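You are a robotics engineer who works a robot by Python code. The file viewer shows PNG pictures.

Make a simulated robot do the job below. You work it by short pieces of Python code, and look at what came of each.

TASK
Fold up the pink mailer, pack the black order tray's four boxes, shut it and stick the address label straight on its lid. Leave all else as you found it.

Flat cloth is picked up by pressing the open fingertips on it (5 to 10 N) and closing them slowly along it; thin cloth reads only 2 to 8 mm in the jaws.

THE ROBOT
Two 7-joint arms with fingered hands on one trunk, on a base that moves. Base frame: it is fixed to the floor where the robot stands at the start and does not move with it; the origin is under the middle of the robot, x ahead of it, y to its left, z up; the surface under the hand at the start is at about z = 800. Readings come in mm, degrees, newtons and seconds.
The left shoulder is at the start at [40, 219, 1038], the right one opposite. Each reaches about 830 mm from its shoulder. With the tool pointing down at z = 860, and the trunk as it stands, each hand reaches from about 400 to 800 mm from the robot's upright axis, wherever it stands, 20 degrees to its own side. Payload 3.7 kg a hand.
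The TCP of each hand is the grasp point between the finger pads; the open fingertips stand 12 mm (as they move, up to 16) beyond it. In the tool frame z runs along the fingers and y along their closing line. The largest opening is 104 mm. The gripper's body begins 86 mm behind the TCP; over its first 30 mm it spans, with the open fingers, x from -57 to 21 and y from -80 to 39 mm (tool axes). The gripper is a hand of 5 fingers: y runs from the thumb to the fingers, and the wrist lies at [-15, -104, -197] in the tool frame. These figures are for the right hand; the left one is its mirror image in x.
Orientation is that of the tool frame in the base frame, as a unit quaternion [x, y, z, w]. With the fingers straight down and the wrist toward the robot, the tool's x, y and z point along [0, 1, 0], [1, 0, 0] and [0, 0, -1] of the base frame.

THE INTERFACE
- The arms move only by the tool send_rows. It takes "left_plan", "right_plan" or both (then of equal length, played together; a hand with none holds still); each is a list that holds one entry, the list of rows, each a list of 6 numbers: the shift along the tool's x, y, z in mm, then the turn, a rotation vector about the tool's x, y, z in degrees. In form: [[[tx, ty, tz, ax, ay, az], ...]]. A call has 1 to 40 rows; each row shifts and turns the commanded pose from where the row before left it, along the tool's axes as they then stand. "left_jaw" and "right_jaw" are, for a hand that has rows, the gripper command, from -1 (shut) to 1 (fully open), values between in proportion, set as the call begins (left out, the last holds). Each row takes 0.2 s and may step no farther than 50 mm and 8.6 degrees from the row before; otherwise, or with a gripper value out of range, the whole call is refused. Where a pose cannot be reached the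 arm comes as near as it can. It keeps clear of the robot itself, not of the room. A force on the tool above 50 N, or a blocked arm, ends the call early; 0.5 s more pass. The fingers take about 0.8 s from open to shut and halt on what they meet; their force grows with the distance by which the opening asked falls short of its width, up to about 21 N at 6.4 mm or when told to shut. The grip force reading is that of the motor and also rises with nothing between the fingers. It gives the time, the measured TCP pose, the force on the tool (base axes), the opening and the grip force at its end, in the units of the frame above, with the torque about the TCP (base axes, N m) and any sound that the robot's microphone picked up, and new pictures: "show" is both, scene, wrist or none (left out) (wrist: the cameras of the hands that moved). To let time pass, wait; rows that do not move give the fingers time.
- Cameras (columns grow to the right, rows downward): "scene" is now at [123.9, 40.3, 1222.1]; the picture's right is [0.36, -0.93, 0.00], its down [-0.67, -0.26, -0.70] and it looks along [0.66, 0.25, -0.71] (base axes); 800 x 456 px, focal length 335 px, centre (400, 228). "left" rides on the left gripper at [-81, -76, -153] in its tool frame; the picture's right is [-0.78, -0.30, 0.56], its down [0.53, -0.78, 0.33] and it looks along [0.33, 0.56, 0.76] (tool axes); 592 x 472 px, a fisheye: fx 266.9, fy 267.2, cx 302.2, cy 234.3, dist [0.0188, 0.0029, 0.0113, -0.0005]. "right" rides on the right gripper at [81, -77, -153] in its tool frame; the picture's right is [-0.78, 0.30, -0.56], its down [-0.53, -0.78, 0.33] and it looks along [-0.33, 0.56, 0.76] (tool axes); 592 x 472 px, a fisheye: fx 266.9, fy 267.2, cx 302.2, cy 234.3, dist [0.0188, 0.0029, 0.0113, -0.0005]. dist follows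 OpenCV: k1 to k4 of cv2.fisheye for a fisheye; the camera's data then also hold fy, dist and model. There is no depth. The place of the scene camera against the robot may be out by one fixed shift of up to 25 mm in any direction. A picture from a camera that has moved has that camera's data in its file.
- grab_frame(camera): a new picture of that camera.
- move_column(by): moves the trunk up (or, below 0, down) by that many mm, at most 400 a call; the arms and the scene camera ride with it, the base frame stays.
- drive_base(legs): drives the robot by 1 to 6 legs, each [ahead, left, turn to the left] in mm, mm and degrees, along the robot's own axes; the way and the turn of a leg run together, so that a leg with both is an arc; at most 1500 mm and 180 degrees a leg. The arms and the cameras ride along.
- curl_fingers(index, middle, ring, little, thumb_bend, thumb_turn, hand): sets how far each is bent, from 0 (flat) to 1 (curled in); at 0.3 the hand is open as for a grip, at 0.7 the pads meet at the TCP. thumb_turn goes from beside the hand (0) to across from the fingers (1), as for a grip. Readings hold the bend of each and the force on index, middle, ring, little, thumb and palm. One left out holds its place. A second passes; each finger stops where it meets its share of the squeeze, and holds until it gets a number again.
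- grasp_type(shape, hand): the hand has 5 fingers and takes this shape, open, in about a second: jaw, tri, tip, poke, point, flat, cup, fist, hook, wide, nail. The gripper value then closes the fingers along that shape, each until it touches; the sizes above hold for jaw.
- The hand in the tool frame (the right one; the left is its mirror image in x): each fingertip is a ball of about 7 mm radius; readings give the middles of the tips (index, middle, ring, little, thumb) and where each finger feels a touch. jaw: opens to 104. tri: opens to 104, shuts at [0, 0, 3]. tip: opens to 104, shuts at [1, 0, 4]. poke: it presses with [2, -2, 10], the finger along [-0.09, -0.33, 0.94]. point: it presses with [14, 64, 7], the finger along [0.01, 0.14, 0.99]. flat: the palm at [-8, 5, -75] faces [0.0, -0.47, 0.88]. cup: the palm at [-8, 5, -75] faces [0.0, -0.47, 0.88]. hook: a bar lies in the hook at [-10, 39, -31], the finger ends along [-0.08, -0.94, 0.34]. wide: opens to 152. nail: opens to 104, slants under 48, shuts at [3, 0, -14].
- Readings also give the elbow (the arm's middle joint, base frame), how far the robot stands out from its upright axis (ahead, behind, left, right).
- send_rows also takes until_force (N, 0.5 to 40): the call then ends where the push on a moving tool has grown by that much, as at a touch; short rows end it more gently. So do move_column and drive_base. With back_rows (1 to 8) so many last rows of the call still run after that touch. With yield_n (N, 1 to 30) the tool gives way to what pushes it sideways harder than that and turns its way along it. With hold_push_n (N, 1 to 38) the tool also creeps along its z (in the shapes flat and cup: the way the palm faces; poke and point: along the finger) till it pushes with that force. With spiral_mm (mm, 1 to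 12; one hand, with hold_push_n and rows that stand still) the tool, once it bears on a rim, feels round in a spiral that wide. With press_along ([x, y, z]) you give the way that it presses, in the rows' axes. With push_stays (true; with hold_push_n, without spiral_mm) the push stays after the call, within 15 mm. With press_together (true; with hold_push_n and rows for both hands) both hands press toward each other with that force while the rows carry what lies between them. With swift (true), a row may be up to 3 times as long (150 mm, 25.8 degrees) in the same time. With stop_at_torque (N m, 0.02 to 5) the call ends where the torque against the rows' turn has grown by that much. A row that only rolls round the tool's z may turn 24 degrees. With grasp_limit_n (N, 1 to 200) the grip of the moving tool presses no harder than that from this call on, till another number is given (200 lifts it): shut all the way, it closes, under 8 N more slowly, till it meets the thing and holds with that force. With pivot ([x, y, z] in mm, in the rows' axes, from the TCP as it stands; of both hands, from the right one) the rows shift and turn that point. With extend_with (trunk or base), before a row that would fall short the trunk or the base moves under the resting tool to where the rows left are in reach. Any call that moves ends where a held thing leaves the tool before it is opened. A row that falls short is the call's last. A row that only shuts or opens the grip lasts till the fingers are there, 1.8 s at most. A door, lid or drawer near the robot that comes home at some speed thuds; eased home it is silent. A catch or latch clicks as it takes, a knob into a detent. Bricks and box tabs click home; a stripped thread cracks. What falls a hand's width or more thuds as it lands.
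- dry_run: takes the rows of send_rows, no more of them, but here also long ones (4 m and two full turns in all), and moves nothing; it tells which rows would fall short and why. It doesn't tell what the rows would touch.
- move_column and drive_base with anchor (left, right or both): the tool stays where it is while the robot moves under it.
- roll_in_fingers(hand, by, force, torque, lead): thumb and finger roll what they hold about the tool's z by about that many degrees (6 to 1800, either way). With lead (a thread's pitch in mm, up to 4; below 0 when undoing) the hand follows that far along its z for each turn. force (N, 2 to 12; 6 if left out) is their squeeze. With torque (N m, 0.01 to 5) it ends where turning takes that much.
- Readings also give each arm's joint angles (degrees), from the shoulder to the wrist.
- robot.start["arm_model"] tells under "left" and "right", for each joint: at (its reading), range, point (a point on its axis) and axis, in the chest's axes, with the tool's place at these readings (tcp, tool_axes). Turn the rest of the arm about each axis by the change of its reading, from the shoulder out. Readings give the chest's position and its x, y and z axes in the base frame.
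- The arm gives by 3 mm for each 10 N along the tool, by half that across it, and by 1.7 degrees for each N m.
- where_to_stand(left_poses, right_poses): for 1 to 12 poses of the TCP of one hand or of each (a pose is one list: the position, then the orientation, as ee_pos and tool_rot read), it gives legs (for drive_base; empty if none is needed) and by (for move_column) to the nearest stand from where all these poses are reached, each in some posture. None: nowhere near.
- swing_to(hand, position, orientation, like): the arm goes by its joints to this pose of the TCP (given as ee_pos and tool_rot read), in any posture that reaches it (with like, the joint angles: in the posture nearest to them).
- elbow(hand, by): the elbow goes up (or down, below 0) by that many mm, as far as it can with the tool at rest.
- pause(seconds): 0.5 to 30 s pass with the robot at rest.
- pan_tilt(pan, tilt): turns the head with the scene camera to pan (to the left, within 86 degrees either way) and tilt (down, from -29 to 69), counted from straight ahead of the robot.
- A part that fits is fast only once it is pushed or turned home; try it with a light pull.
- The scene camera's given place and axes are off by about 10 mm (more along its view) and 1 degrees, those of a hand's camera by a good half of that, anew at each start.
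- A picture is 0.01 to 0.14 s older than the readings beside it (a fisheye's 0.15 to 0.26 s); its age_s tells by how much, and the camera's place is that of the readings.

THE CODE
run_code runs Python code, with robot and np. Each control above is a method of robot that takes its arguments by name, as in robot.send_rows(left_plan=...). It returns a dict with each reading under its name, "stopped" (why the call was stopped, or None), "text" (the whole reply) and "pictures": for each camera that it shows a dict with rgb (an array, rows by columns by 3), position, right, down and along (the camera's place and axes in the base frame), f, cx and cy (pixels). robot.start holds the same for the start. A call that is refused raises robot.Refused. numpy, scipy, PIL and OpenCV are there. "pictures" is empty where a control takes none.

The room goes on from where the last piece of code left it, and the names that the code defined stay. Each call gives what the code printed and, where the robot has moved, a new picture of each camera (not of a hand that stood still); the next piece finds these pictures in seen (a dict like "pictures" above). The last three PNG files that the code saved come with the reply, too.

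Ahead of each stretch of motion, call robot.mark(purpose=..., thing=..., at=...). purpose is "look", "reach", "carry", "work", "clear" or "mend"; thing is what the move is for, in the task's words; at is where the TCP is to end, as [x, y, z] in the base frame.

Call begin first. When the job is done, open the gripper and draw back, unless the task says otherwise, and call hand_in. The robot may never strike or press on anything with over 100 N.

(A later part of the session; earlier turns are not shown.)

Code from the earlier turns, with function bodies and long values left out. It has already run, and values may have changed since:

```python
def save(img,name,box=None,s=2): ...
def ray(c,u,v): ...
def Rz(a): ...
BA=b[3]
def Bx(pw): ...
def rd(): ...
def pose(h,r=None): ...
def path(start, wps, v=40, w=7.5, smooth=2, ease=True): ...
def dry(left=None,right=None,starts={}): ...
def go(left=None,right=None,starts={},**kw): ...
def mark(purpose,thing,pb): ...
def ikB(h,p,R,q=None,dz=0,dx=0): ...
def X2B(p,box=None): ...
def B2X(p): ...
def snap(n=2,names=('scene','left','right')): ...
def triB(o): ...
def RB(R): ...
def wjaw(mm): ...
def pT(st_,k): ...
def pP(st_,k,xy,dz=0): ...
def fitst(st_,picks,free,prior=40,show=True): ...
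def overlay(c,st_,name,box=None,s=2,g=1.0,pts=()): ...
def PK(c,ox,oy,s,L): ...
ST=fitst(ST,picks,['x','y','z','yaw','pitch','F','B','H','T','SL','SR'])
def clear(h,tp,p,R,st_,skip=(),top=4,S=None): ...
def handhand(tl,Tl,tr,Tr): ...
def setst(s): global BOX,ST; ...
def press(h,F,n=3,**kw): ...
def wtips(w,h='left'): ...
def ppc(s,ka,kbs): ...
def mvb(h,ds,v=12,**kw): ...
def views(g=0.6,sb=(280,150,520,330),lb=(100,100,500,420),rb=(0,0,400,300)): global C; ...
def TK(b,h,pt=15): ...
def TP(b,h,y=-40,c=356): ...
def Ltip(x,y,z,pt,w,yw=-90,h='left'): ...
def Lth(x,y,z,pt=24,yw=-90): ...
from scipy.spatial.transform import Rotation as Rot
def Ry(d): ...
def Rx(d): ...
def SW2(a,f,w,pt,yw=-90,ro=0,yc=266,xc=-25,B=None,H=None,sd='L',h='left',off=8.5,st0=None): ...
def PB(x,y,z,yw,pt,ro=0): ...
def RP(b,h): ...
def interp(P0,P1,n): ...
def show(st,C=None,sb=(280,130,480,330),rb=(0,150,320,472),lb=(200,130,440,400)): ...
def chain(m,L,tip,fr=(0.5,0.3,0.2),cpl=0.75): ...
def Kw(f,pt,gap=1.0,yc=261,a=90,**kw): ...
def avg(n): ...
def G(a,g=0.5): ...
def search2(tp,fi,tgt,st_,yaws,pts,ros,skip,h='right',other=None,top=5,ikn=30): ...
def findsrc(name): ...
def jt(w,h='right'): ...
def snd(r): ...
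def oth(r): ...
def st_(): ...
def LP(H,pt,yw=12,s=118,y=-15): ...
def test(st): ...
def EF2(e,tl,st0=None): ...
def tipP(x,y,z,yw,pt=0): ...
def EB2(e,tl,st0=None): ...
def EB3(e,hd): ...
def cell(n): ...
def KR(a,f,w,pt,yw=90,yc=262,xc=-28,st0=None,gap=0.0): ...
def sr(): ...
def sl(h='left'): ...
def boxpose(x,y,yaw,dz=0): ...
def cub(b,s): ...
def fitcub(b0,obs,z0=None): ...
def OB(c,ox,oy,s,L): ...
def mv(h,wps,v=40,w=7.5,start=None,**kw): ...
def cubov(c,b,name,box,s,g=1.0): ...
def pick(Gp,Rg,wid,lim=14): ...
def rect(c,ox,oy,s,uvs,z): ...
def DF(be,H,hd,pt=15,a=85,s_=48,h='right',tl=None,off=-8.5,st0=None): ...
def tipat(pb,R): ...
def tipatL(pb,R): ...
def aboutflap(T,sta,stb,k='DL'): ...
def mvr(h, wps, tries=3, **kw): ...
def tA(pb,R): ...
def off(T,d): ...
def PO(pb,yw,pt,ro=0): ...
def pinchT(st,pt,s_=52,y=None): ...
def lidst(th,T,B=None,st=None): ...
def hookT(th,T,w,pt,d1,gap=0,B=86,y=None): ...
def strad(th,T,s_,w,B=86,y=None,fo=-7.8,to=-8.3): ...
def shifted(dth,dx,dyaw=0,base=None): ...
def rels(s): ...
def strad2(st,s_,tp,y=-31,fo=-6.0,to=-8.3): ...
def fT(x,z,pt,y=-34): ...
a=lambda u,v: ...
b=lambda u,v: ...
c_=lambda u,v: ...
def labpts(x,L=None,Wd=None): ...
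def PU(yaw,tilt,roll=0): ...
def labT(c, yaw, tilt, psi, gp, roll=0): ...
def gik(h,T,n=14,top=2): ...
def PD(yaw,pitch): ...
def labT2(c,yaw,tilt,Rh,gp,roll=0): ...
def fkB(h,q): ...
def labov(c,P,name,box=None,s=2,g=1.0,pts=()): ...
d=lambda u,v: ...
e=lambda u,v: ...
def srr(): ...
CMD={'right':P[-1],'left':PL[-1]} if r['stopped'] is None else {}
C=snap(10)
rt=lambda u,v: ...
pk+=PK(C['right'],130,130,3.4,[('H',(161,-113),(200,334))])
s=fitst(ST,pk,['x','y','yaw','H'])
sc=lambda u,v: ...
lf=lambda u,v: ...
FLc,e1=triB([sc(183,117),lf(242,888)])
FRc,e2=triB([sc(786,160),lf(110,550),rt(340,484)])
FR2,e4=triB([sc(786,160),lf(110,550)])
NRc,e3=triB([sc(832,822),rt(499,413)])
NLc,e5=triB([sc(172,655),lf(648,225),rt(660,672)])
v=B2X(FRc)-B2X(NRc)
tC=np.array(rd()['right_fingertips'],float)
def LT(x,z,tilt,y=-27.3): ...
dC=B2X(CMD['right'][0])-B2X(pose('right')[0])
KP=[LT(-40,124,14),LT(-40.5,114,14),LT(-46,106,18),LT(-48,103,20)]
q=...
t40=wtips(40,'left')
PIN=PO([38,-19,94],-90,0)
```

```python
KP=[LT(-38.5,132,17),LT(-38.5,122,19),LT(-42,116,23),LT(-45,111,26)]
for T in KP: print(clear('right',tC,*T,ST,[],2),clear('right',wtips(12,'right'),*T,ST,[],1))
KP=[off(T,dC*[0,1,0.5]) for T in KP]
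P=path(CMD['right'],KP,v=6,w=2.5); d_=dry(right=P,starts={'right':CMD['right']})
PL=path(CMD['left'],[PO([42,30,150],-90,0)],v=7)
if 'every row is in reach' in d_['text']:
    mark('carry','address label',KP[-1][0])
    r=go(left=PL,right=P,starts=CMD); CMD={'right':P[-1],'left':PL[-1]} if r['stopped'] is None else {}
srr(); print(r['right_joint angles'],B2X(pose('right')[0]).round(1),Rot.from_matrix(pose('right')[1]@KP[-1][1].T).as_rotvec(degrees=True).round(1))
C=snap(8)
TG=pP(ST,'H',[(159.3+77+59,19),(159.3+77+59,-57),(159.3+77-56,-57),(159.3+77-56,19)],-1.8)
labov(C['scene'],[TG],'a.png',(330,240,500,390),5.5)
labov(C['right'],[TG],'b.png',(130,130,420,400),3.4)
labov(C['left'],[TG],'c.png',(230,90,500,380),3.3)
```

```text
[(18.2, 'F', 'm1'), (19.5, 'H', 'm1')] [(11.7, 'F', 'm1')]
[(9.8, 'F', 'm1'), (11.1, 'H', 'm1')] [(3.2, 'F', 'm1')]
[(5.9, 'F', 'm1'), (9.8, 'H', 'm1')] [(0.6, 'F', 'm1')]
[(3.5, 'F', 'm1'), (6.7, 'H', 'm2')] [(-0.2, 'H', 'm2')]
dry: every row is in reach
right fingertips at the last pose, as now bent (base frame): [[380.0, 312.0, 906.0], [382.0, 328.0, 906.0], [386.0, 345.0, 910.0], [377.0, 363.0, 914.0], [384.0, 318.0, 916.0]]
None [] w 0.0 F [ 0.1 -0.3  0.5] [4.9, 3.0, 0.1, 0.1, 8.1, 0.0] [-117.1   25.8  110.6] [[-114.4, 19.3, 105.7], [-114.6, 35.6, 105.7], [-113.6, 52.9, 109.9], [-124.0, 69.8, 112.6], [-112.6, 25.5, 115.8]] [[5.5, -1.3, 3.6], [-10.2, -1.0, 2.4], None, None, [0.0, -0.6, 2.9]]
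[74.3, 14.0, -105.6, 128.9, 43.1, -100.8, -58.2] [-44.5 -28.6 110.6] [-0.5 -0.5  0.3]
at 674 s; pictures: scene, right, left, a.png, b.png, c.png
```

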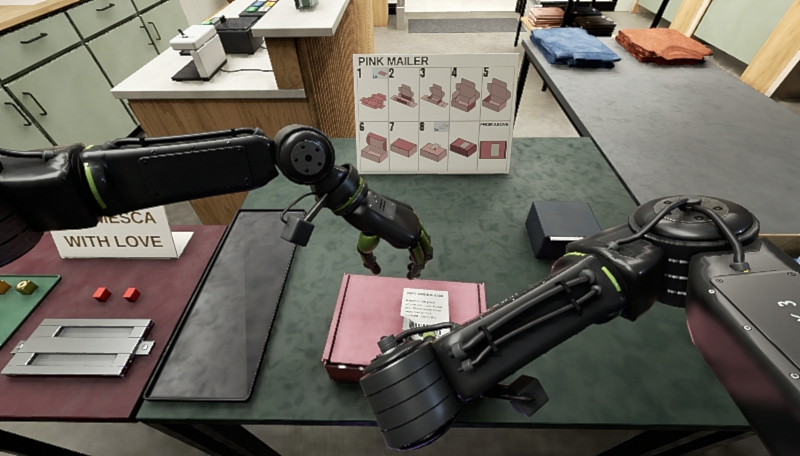

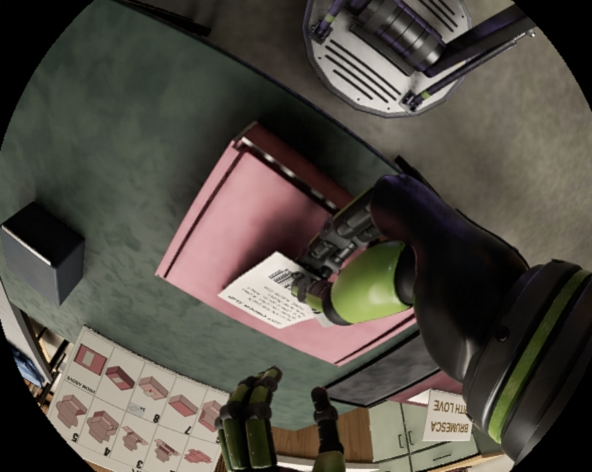

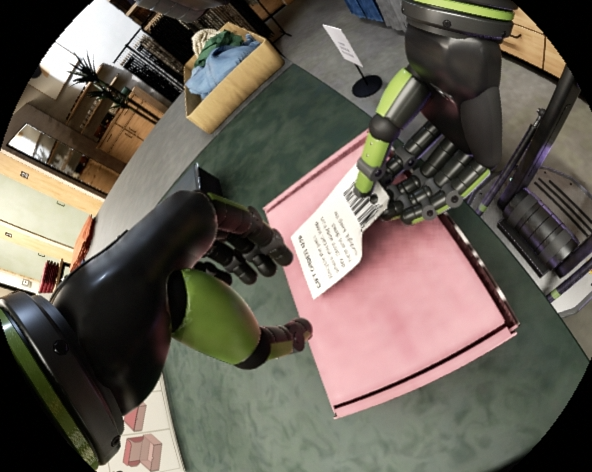

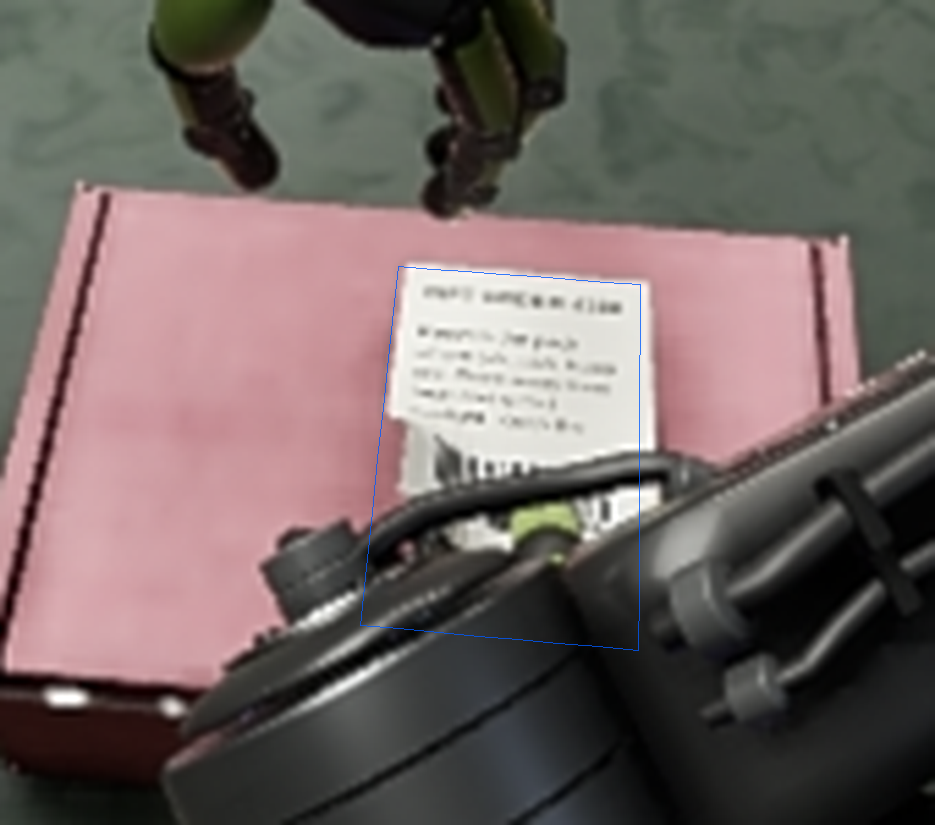

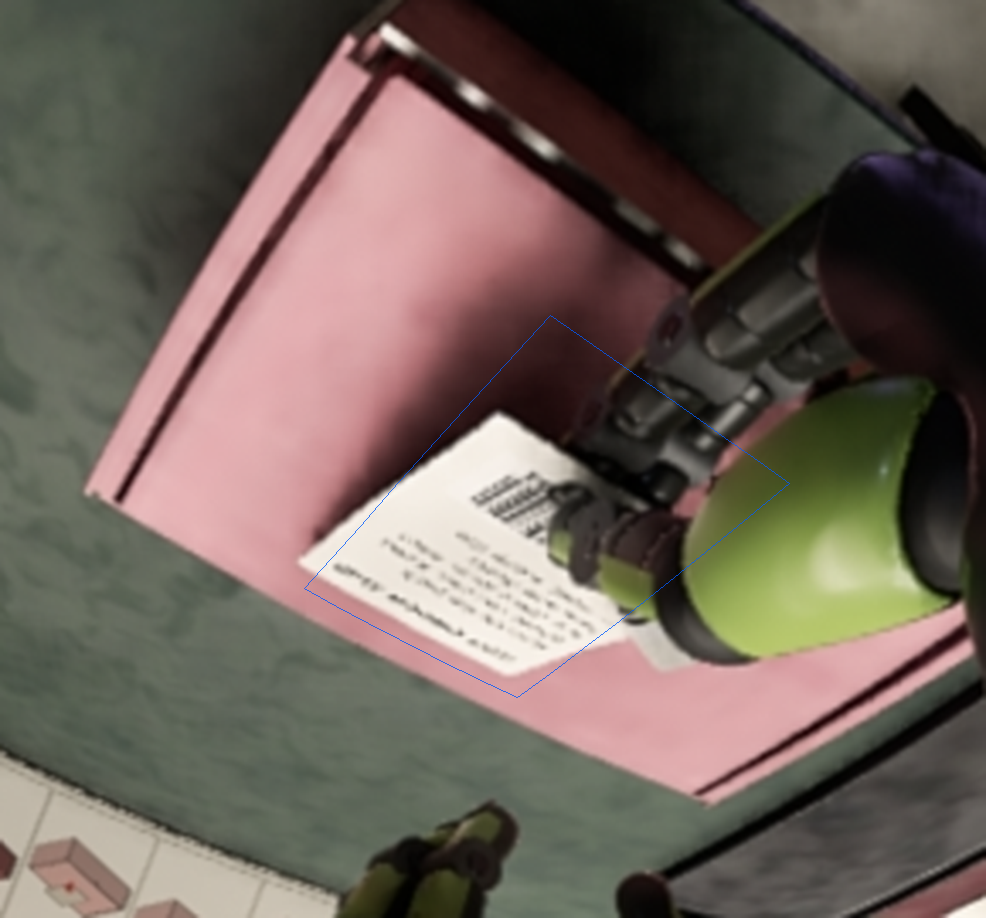

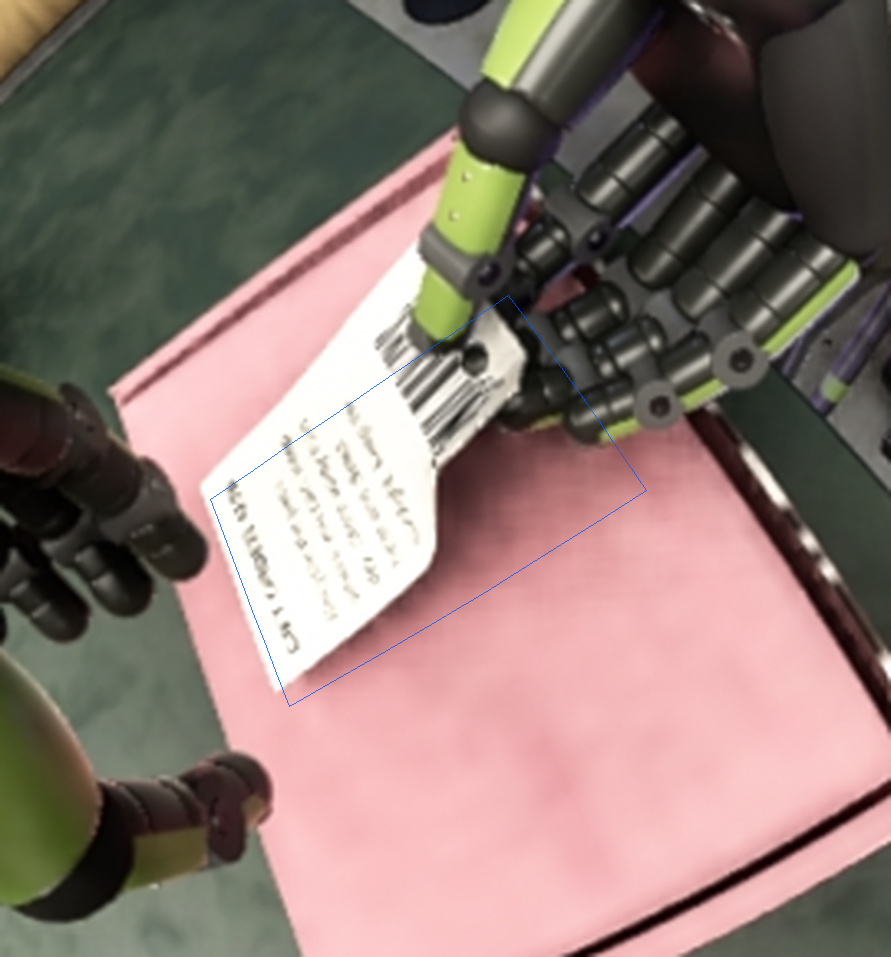

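```python
PIN=PO([41,-21,94],-90,0)
mark('work','press the address label onto the lid',PIN[0])
r=mv('left',[PO([41,-12,122],-90,0),off(PIN,[0,0,9])],v=16)
if r['stopped'] is None:
    r=mv('left',[off(PIN,[0,0,-5])],v=2.5,until_force=6)
sl(); print(rd()['left_finger forces'],rd()['left_wrist_force']); srr()
C=snap(6)
labov(C['scene'],[TG],'a.png',(330,240,500,390),5.5)
labov(C['right'],[TG],'b.png',(130,130,420,400),3.4)
labov(C['left'],[TG],'c.png',(180,120,500,420),3)
```

```text
L [ 42.5 -21.8  91.8] w 41.1 [[35.9, -48.7, 87.9], [54.1, -49.0, 88.0], [70.4, -50.0, 91.6], [41.0, 6.0, 88.7]] [None, None, None, None, [38.8, 9.1, 80.0]]
[0.0, 0.0, 0.0, 0.0, 1.9, 0.1] [0.0, -0.5, 0.7]
None [] w 0.0 F [ 0.3  0.6 -0.4] [4.1, 3.2, 0.1, 0.1, 7.2, 0.0] [-117.1   25.9  110.6] [[-114.4, 19.4, 105.7], [-115.2, 36.6, 105.1], [-113.6, 53.0, 110.0], [-123.9, 69.9, 112.6], [-112.7, 25.6, 115.8]] [[5.5, -0.7, 2.9], [-9.9, -1.6, 3.0], None, None, [-1.2, -0.6, 2.5]]
at 677 s; pictures: scene, left, a.png, b.png, c.png
```

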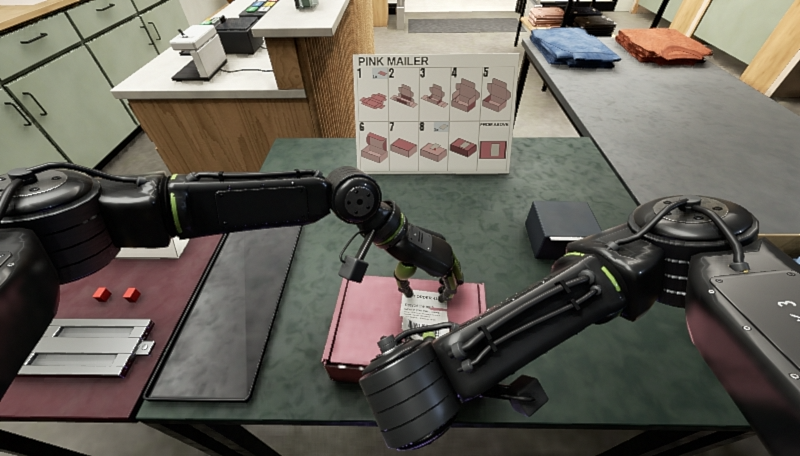

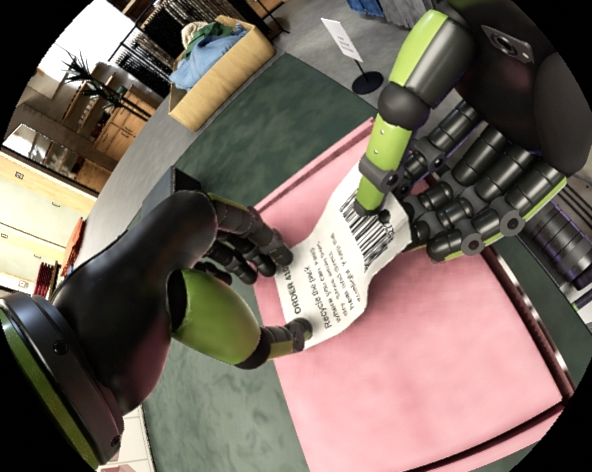

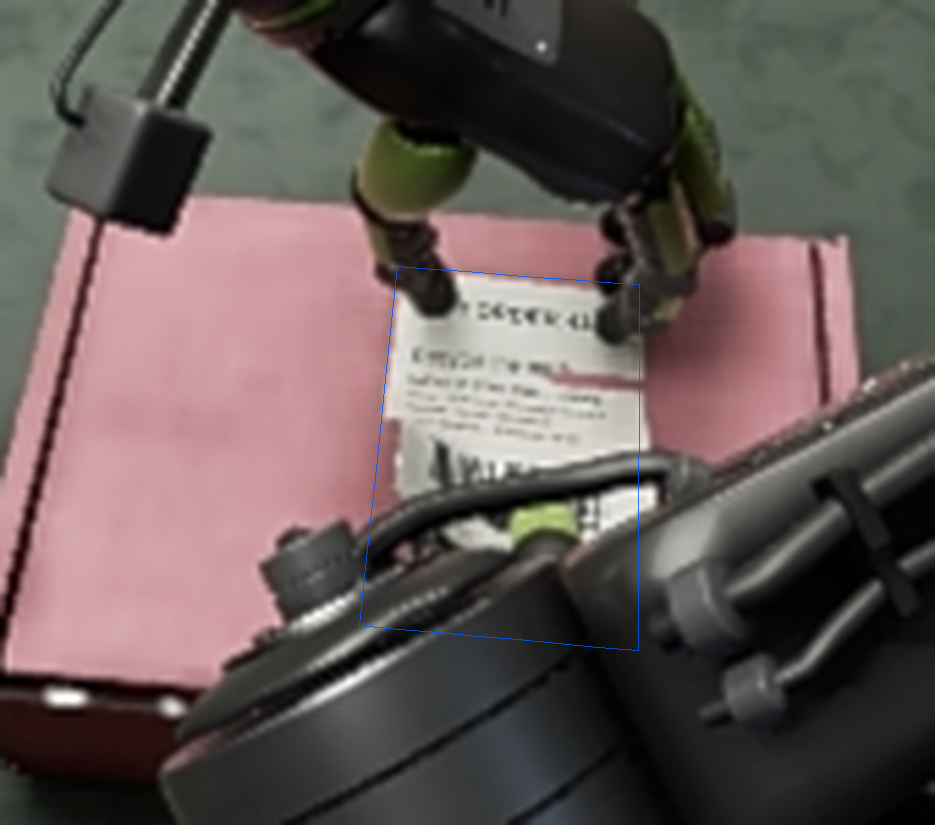

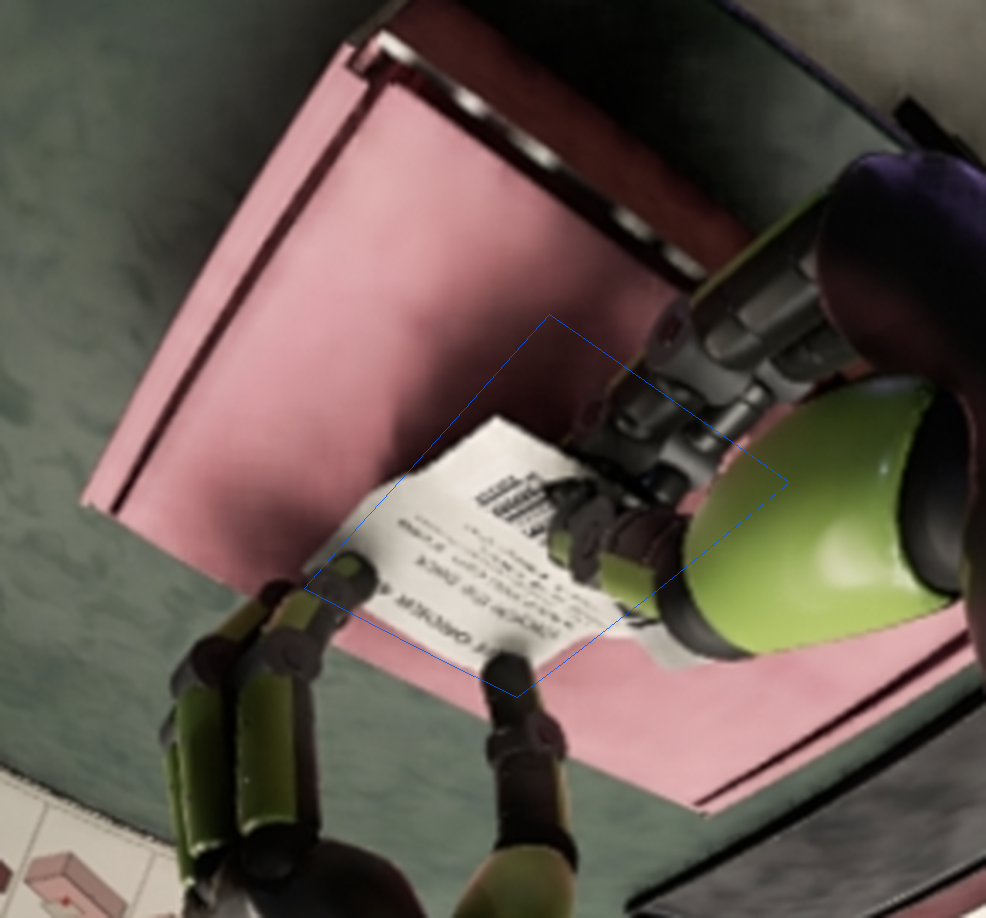

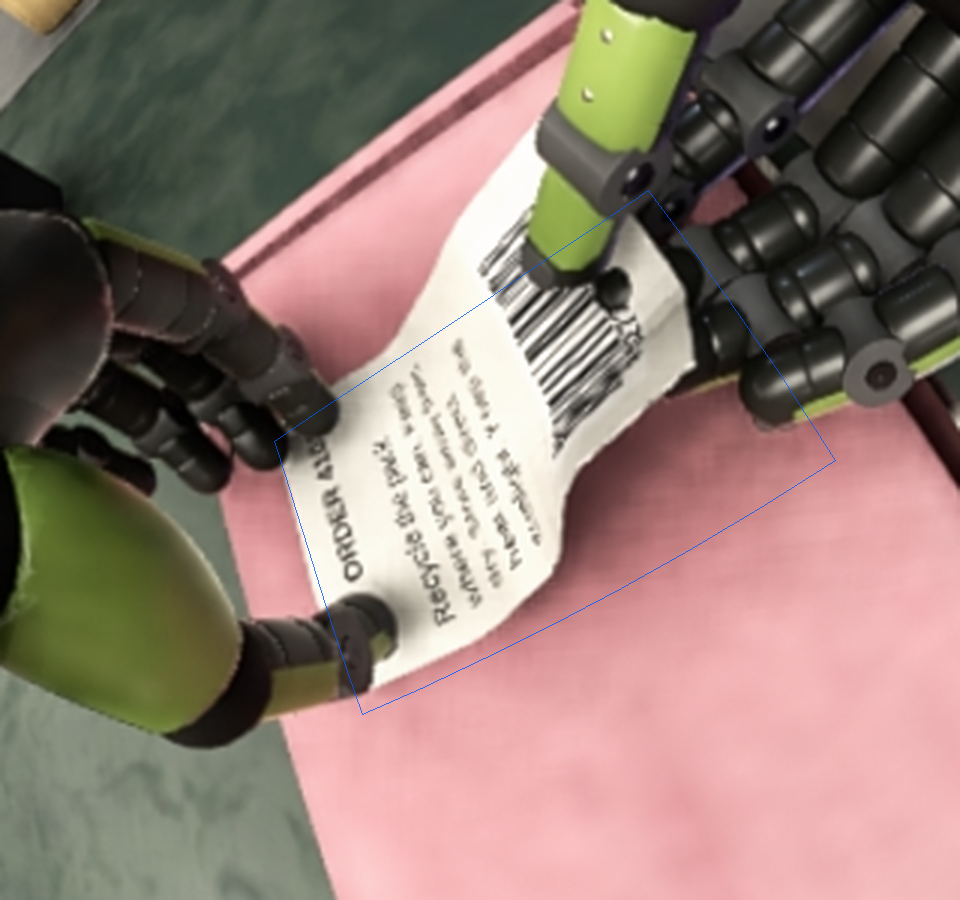

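```python
r=press('left',9,n=5); CMD['left']=None; print(r['stopped'],oth(r)); sl(); print(r['left_finger forces'],r['left_wrist_force'])
p0,R0=CMD['right']
KR=[off((p0,R0),[0,0,7]),off((p0,R0),[-14,0,10]),off((p0,R0),[-34,-2,12])]
t14=wtips(14,'right'); print([clear('right',t14,*T,ST,[],1) for T in KR])
P=[off((p0,R0),[0,0,4]),KR[0]]+path(KR[0],KR[1:],v=8)
d_=dry(right=P,starts={'right':CMD['right']})
if 'every row is in reach' in d_['text'] and r['stopped'] is None:
    mark('clear','address label',P[-1][0])
    r=go(right=P,starts={'right':CMD['right']},right_jaw=wjaw(14)); CMD['right']=P[-1] if r['stopped'] is None else None
srr(); print(r['left_finger forces'])
C=snap(6)
labov(C['scene'],[TG],'a.png',(330,240,500,390),5.5)
labov(C['right'],[TG],'b.png',(130,130,420,400),3.4)
labov(C['left'],[TG],'c.png',(180,120,500,420),3)
```

```text
None []
L [ 42.  -21.8  91.6] w 39.5 [[35.4, -48.7, 87.6], [53.6, -49.0, 87.7], [69.9, -50.0, 91.2], [41.9, 4.5, 88.3]] [None, [54.2, -46.4, 79.8], None, None, [38.2, 9.3, 79.7]]
[0.0, 0.7, 0.0, 0.1, 7.1, 0.0] [-0.8, -1.3, 7.8]
[[(5.5, 'H', 'm2')], [(8.2, 'F', 'm2')], [(12.6, 'F', 'm2')]]
dry: every row is in reach
right fingertips at the last pose, as now bent (base frame): [[346.0, 318.0, 919.0], [349.0, 334.0, 917.0], [352.0, 350.0, 922.0], [344.0, 369.0, 925.0], [351.0, 324.0, 927.0]]
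Traceback (most recent call last):
  File "code348", line 10, in <module>
    srr(); print(r['left_finger forces'])
    ~~~^^
  File "code337", line 5, in srr
    r=rd(); print(r['stopped'],oth(r),'w',r['right_grip_width'],'F',(np.array(r['right_wrist_force'])@Rz(BA)).round(1),r['right_finger forces'],pose('right')[0].round(1),tips('right').round(1).tolist(),r['right_touch'])
                                                                                                                                                                                                          ~^^^^^^^^^^^^^^^
KeyError: 'right_touch'
at 681 s; pictures: scene, right
```

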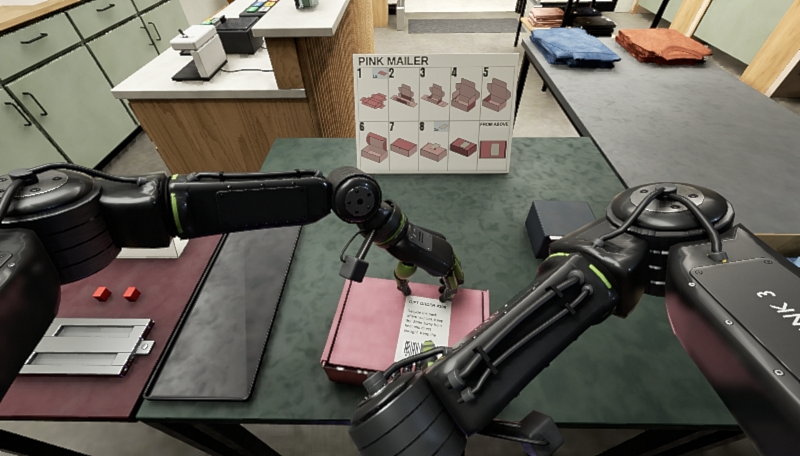

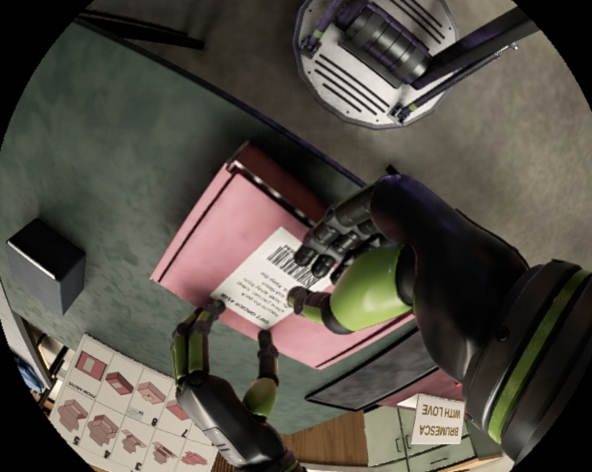

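```python
def srr():
    r=rd(); print(r['stopped'],oth(r),'w',r['right_grip_width'],'F',(np.array(r['right_wrist_force'])@Rz(BA)).round(1),r['right_finger forces'],pose('right')[0].round(1),r.get('right_touch'))
srr(); sl(); print(rd()['left_finger forces'],rd()['left_wrist_force'])
C=snap(8)
labov(C['scene'],[TG],'a.png',(310,240,510,400),5)
labov(C['right'],[TG],'b.png',(130,130,420,400),3.4)
labov(C['left'],[TG],'c.png',(180,90,592,472),2.4)
```

```text
None [] w 14.8 F [-0.9 -0.   0.8] [0.1, 0.0, 0.1, 0.1, 0.0, 0.1] [-152.5   27.5  122.7] None
L [ 42.5 -22.6  93.3] w 43.1 [[36.0, -49.5, 89.5], [53.7, -49.2, 88.7], [70.5, -50.9, 93.1], [44.6, 8.6, 90.2]] [[34.1, -52.3, 81.7], None, None, None, [41.0, 13.5, 81.3]]
[3.4, 0.1, 0.1, 0.1, 6.8, 0.0] [0.2, 1.9, 11.0]
at 681 s; pictures: a.png, b.png, c.png
```

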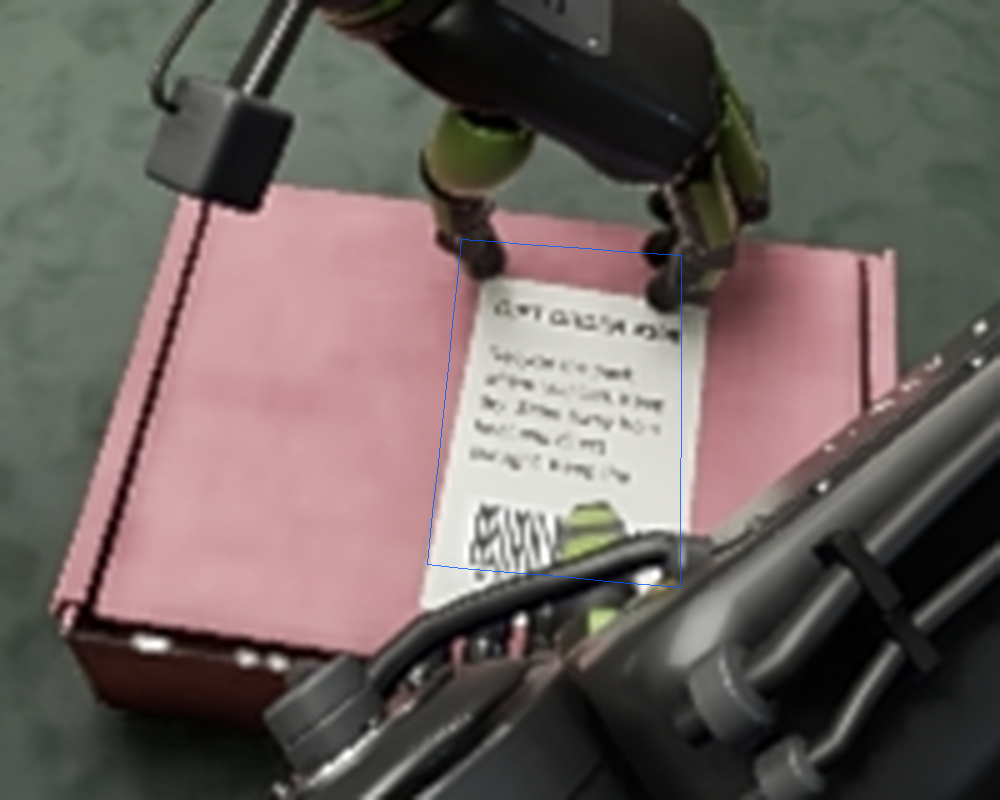

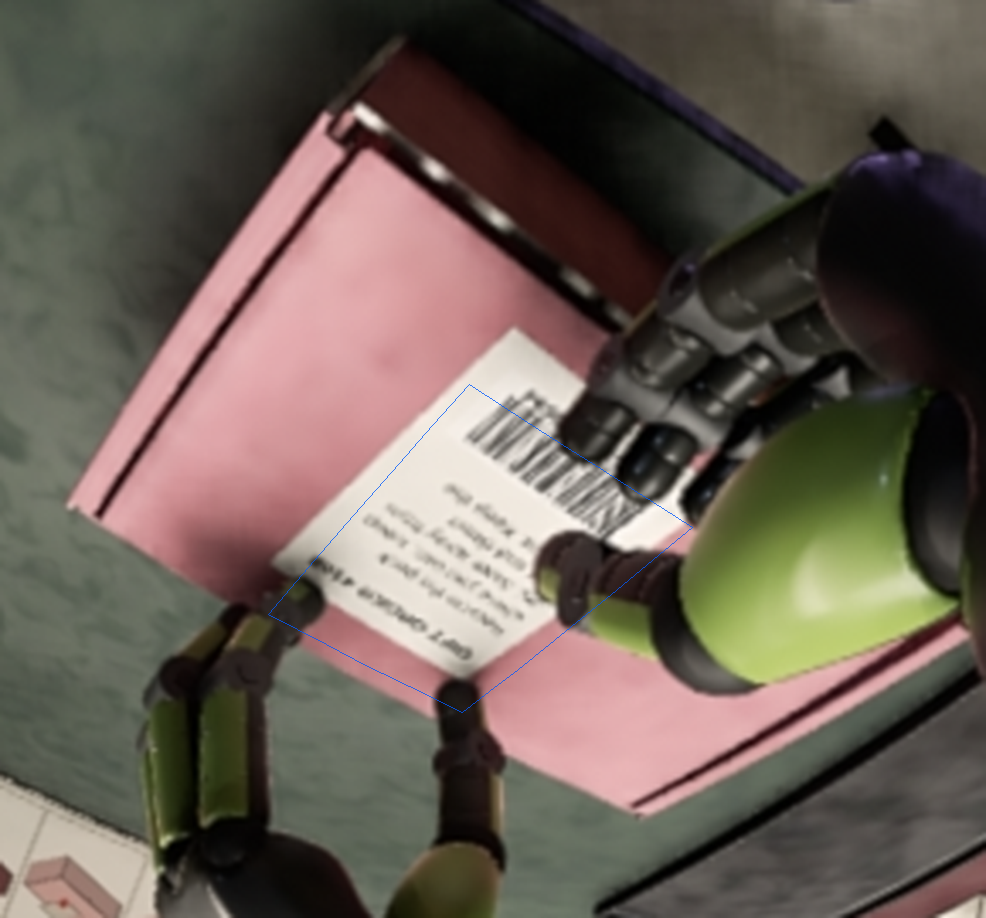

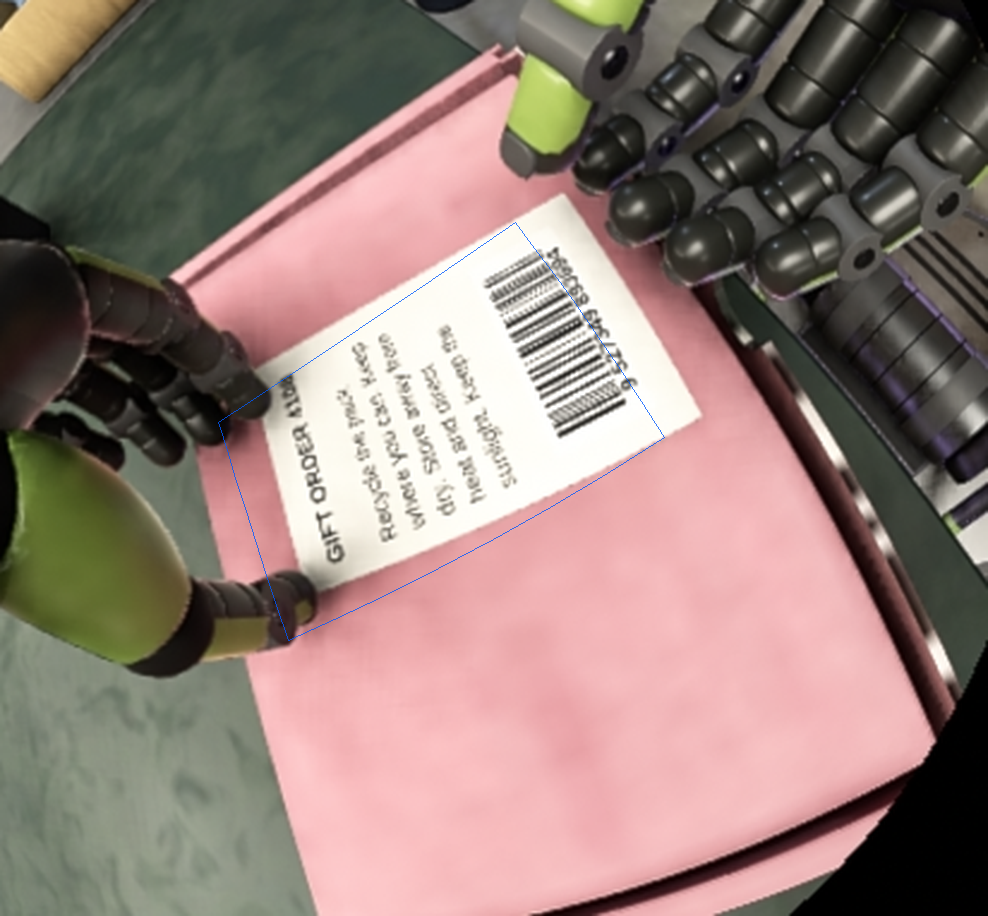

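```python
pk=PK(C['scene'],310,240,5,[('H',(313.3,113),(97,619)),('H',(161,-113),(858,262)),('base',(-80,123.5),(97,706))])
pk+=PK(C['left'],180,90,2.4,[('H',(313.3,113),(937,745)),('H',(313.3,-113),(512,76)),('F',(-148.5,0),(752,345))])
pk+=PK(C['right'],130,130,3.4,[('H',(161,-113),(103,519)),('H',(313.3,-113),(367,146)),('H',(161,113),(630,801)),('F',(-158.8,-121),(357,104)),('base',(-80,-123.5),(400,36))])
s=fitst(ST,pk,['x','y','yaw','H','B']); print(180-s['B']-s['H'])
def onlid(c,uv,s):
    Rk,t=pT(s,'H'); o=(Bx(c['position'])-t)@Rk; d=(Rz(BA).T@ray(c,*uv))@Rk; q=o+d*(-1.7-o[2])/d[2]; return np.array([236.3-q[0],q[1]])
for nm,c,ox,oy,sc_,L in [('left',C['left'],180,90,2.4,[(703,415),(564,193),(258,371),(312,593)]),('right',C['right'],130,130,3.4,[None,(516,326),(272,558),(467,681)]),('scene',C['scene'],310,240,5,[(420,609),None,(708,304),(480,276)])]:
    Q=[None if u is None else onlid(c,(ox+u[0]/sc_,oy+u[1]/sc_),s) for u in L]; print(nm,[None if q is None else q.round(1).tolist() for q in Q])
    for i,j,ref in ((0,3,0),(1,2,0),(1,0,90),(2,3,90)):
        if Q[i] is not None and Q[j] is not None: v=Q[j]-Q[i]; print('   edge',i,j,round(np.degrees(np.arctan2(v[1],v[0]))-ref,1),round(np.linalg.norm(v),1))
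overlay(C['right'],s,'b.png',(130,130,420,400),3.4)
overlay(C['left'],s,'c.png',(180,90,592,472),2.4)
```

```text
{'x': -81.1, 'y': 50.6, 'yaw': -7.6, 'H': 90.2, 'B': 91.8} res [ 1.   0.4  1.1  1.   1.9 10.7  0.6  2.2  1.7  1.3  1.8]
-1.9739933580474087
left [[-61.1, 17.3], [-63.3, -59.4], [49.3, -62.1], [53.2, 13.0]]
   edge 0 3 -2.1 114.4
   edge 1 2 -1.4 112.6
   edge 1 0 -1.6 76.8
   edge 2 3 -3.0 75.2
right [None, [-65.9, -60.1], [45.2, -64.4], [49.5, 13.7]]
   edge 1 2 -2.2 111.2
   edge 2 3 -3.2 78.2
scene [[-62.6, 17.6], None, [51.5, -62.3], [51.6, 15.2]]
   edge 0 3 -1.2 114.1
   edge 2 3 -0.1 77.5
at 681 s; pictures: b.png, c.png
```

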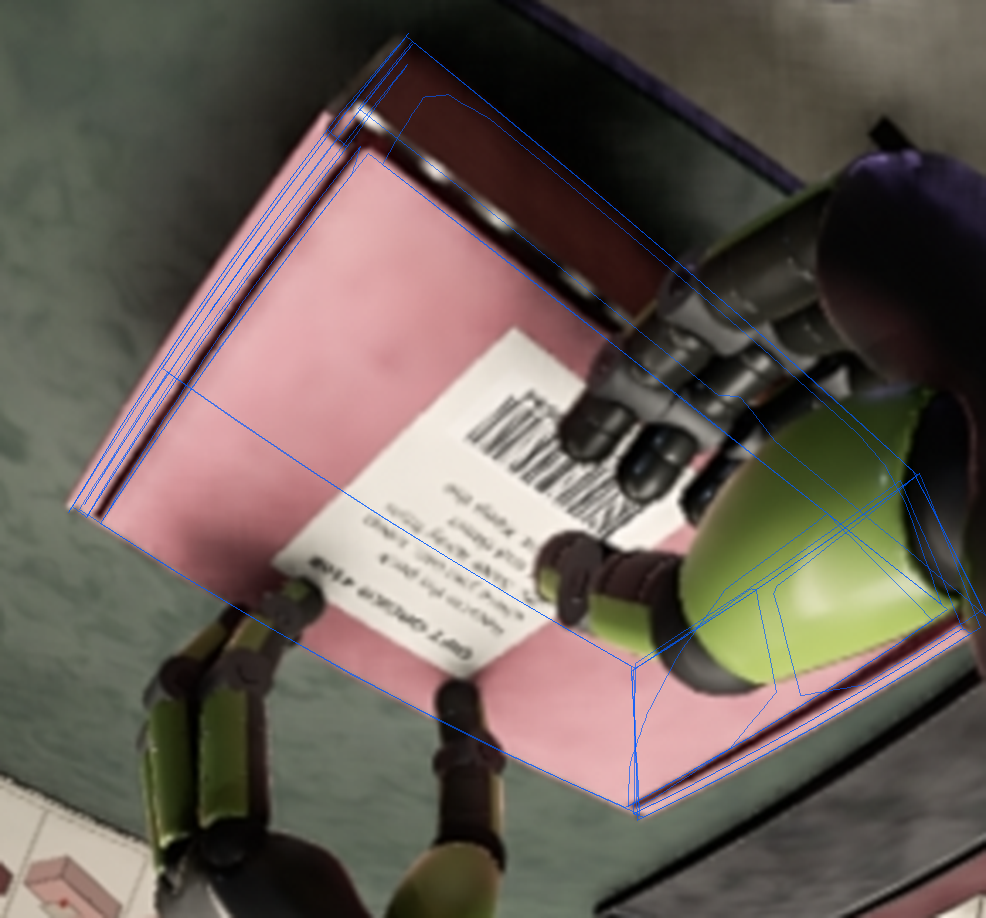

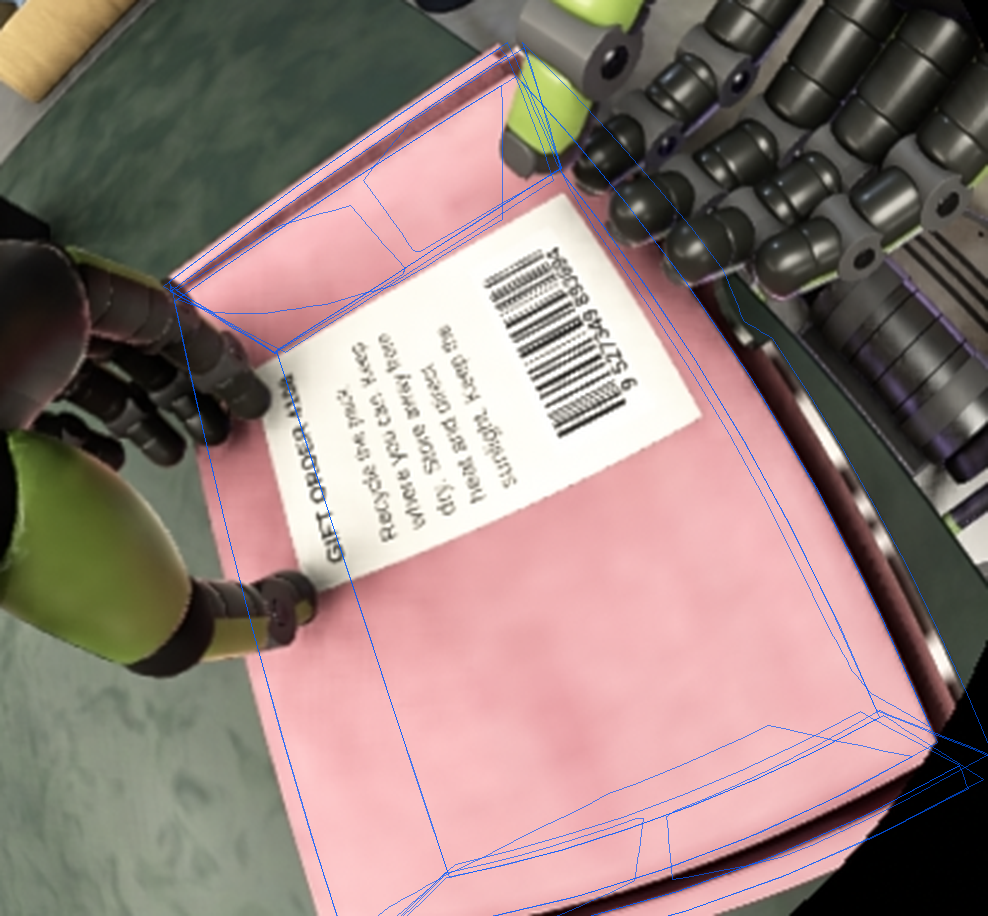

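```python
setst(s); LC=np.array([B2X(pP(ST,'H',(236.3+6,-23),-1.6))[0],-23]); print(LC,B2X(pose('left')[0]).round(1))
p0,R0=CMD['right']
PR_=path((p0,R0),[(p0+[4,-12,42],R0),(np.array([-85,-70,200.]),RB(PU(4,24))),(np.array([0,-200,205.]),RB(PU(8,24)))],v=26,w=4)
pL,RL=pose('left')
HOV=PO([LC[0],LC[1],112],-91.5,0)
PL=path((pL,RL),[off((pL,RL),[0,0,24]),off(HOV,[22,0,10]),off(HOV,[0,0,6])],v=8)
print(min(handhand(t40,PL[min(i,len(PL)-1)],wtips(50,'right'),b)[0] for i,b in enumerate(PR_)),min(clear('right',wtips(50,'right'),*b,ST,[],1)[0] for b in PR_[1:]))
d_=dry(left=PL,right=PR_,starts={'right':CMD['right']})
if 'every row is in reach' in d_['text']:
    mark('clear','address label',PR_[-1][0])
    r=go(left=PL,right=PR_,starts={'right':CMD['right']}); print(r['stopped'],oth(r)); CMD={'right':PR_[-1]} if r['stopped'] is None else {}
srr(); sl()
C=snap(12)
save(C['scene']['rgb'],'a.png',(310,250,510,410),5)
save(C['left']['rgb'],'c.png',(130,60,560,460),2.3)
```

```text
[ -5.5 -23. ] [ 54.2 -18.8  93.3]
26.5 (32.0, 'F', 'm2')
dry: every row is in reach
left fingertips at the last pose, as now bent (base frame): [[393.0, 295.0, 908.0], [410.0, 291.0, 908.0], [425.0, 284.0, 912.0], [439.0, 279.0, 924.0], [418.0, 349.0, 909.0]]
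right fingertips at the last pose, as now bent (base frame): [[462.0, 73.0, 992.0], [464.0, 90.0, 992.0], [462.0, 107.0, 993.0], [453.0, 123.0, 996.0], [474.0, 78.0, 1019.0]]
None []
None [] w 14.8 F [ 0.3  0.2 -0.5] [0.0, 0.0, 0.0, 0.0, 0.0, 0.1] [  -0.4 -200.3  206.6] None
L [ -5.8 -21.1 111.9] w 39.8 [[-12.9, -47.8, 107.7], [4.1, -47.8, 107.5], [21.5, -49.9, 111.5], [-5.6, 6.4, 108.7]] []
at 685 s; pictures: scene, right, left, a.png, c.png
```

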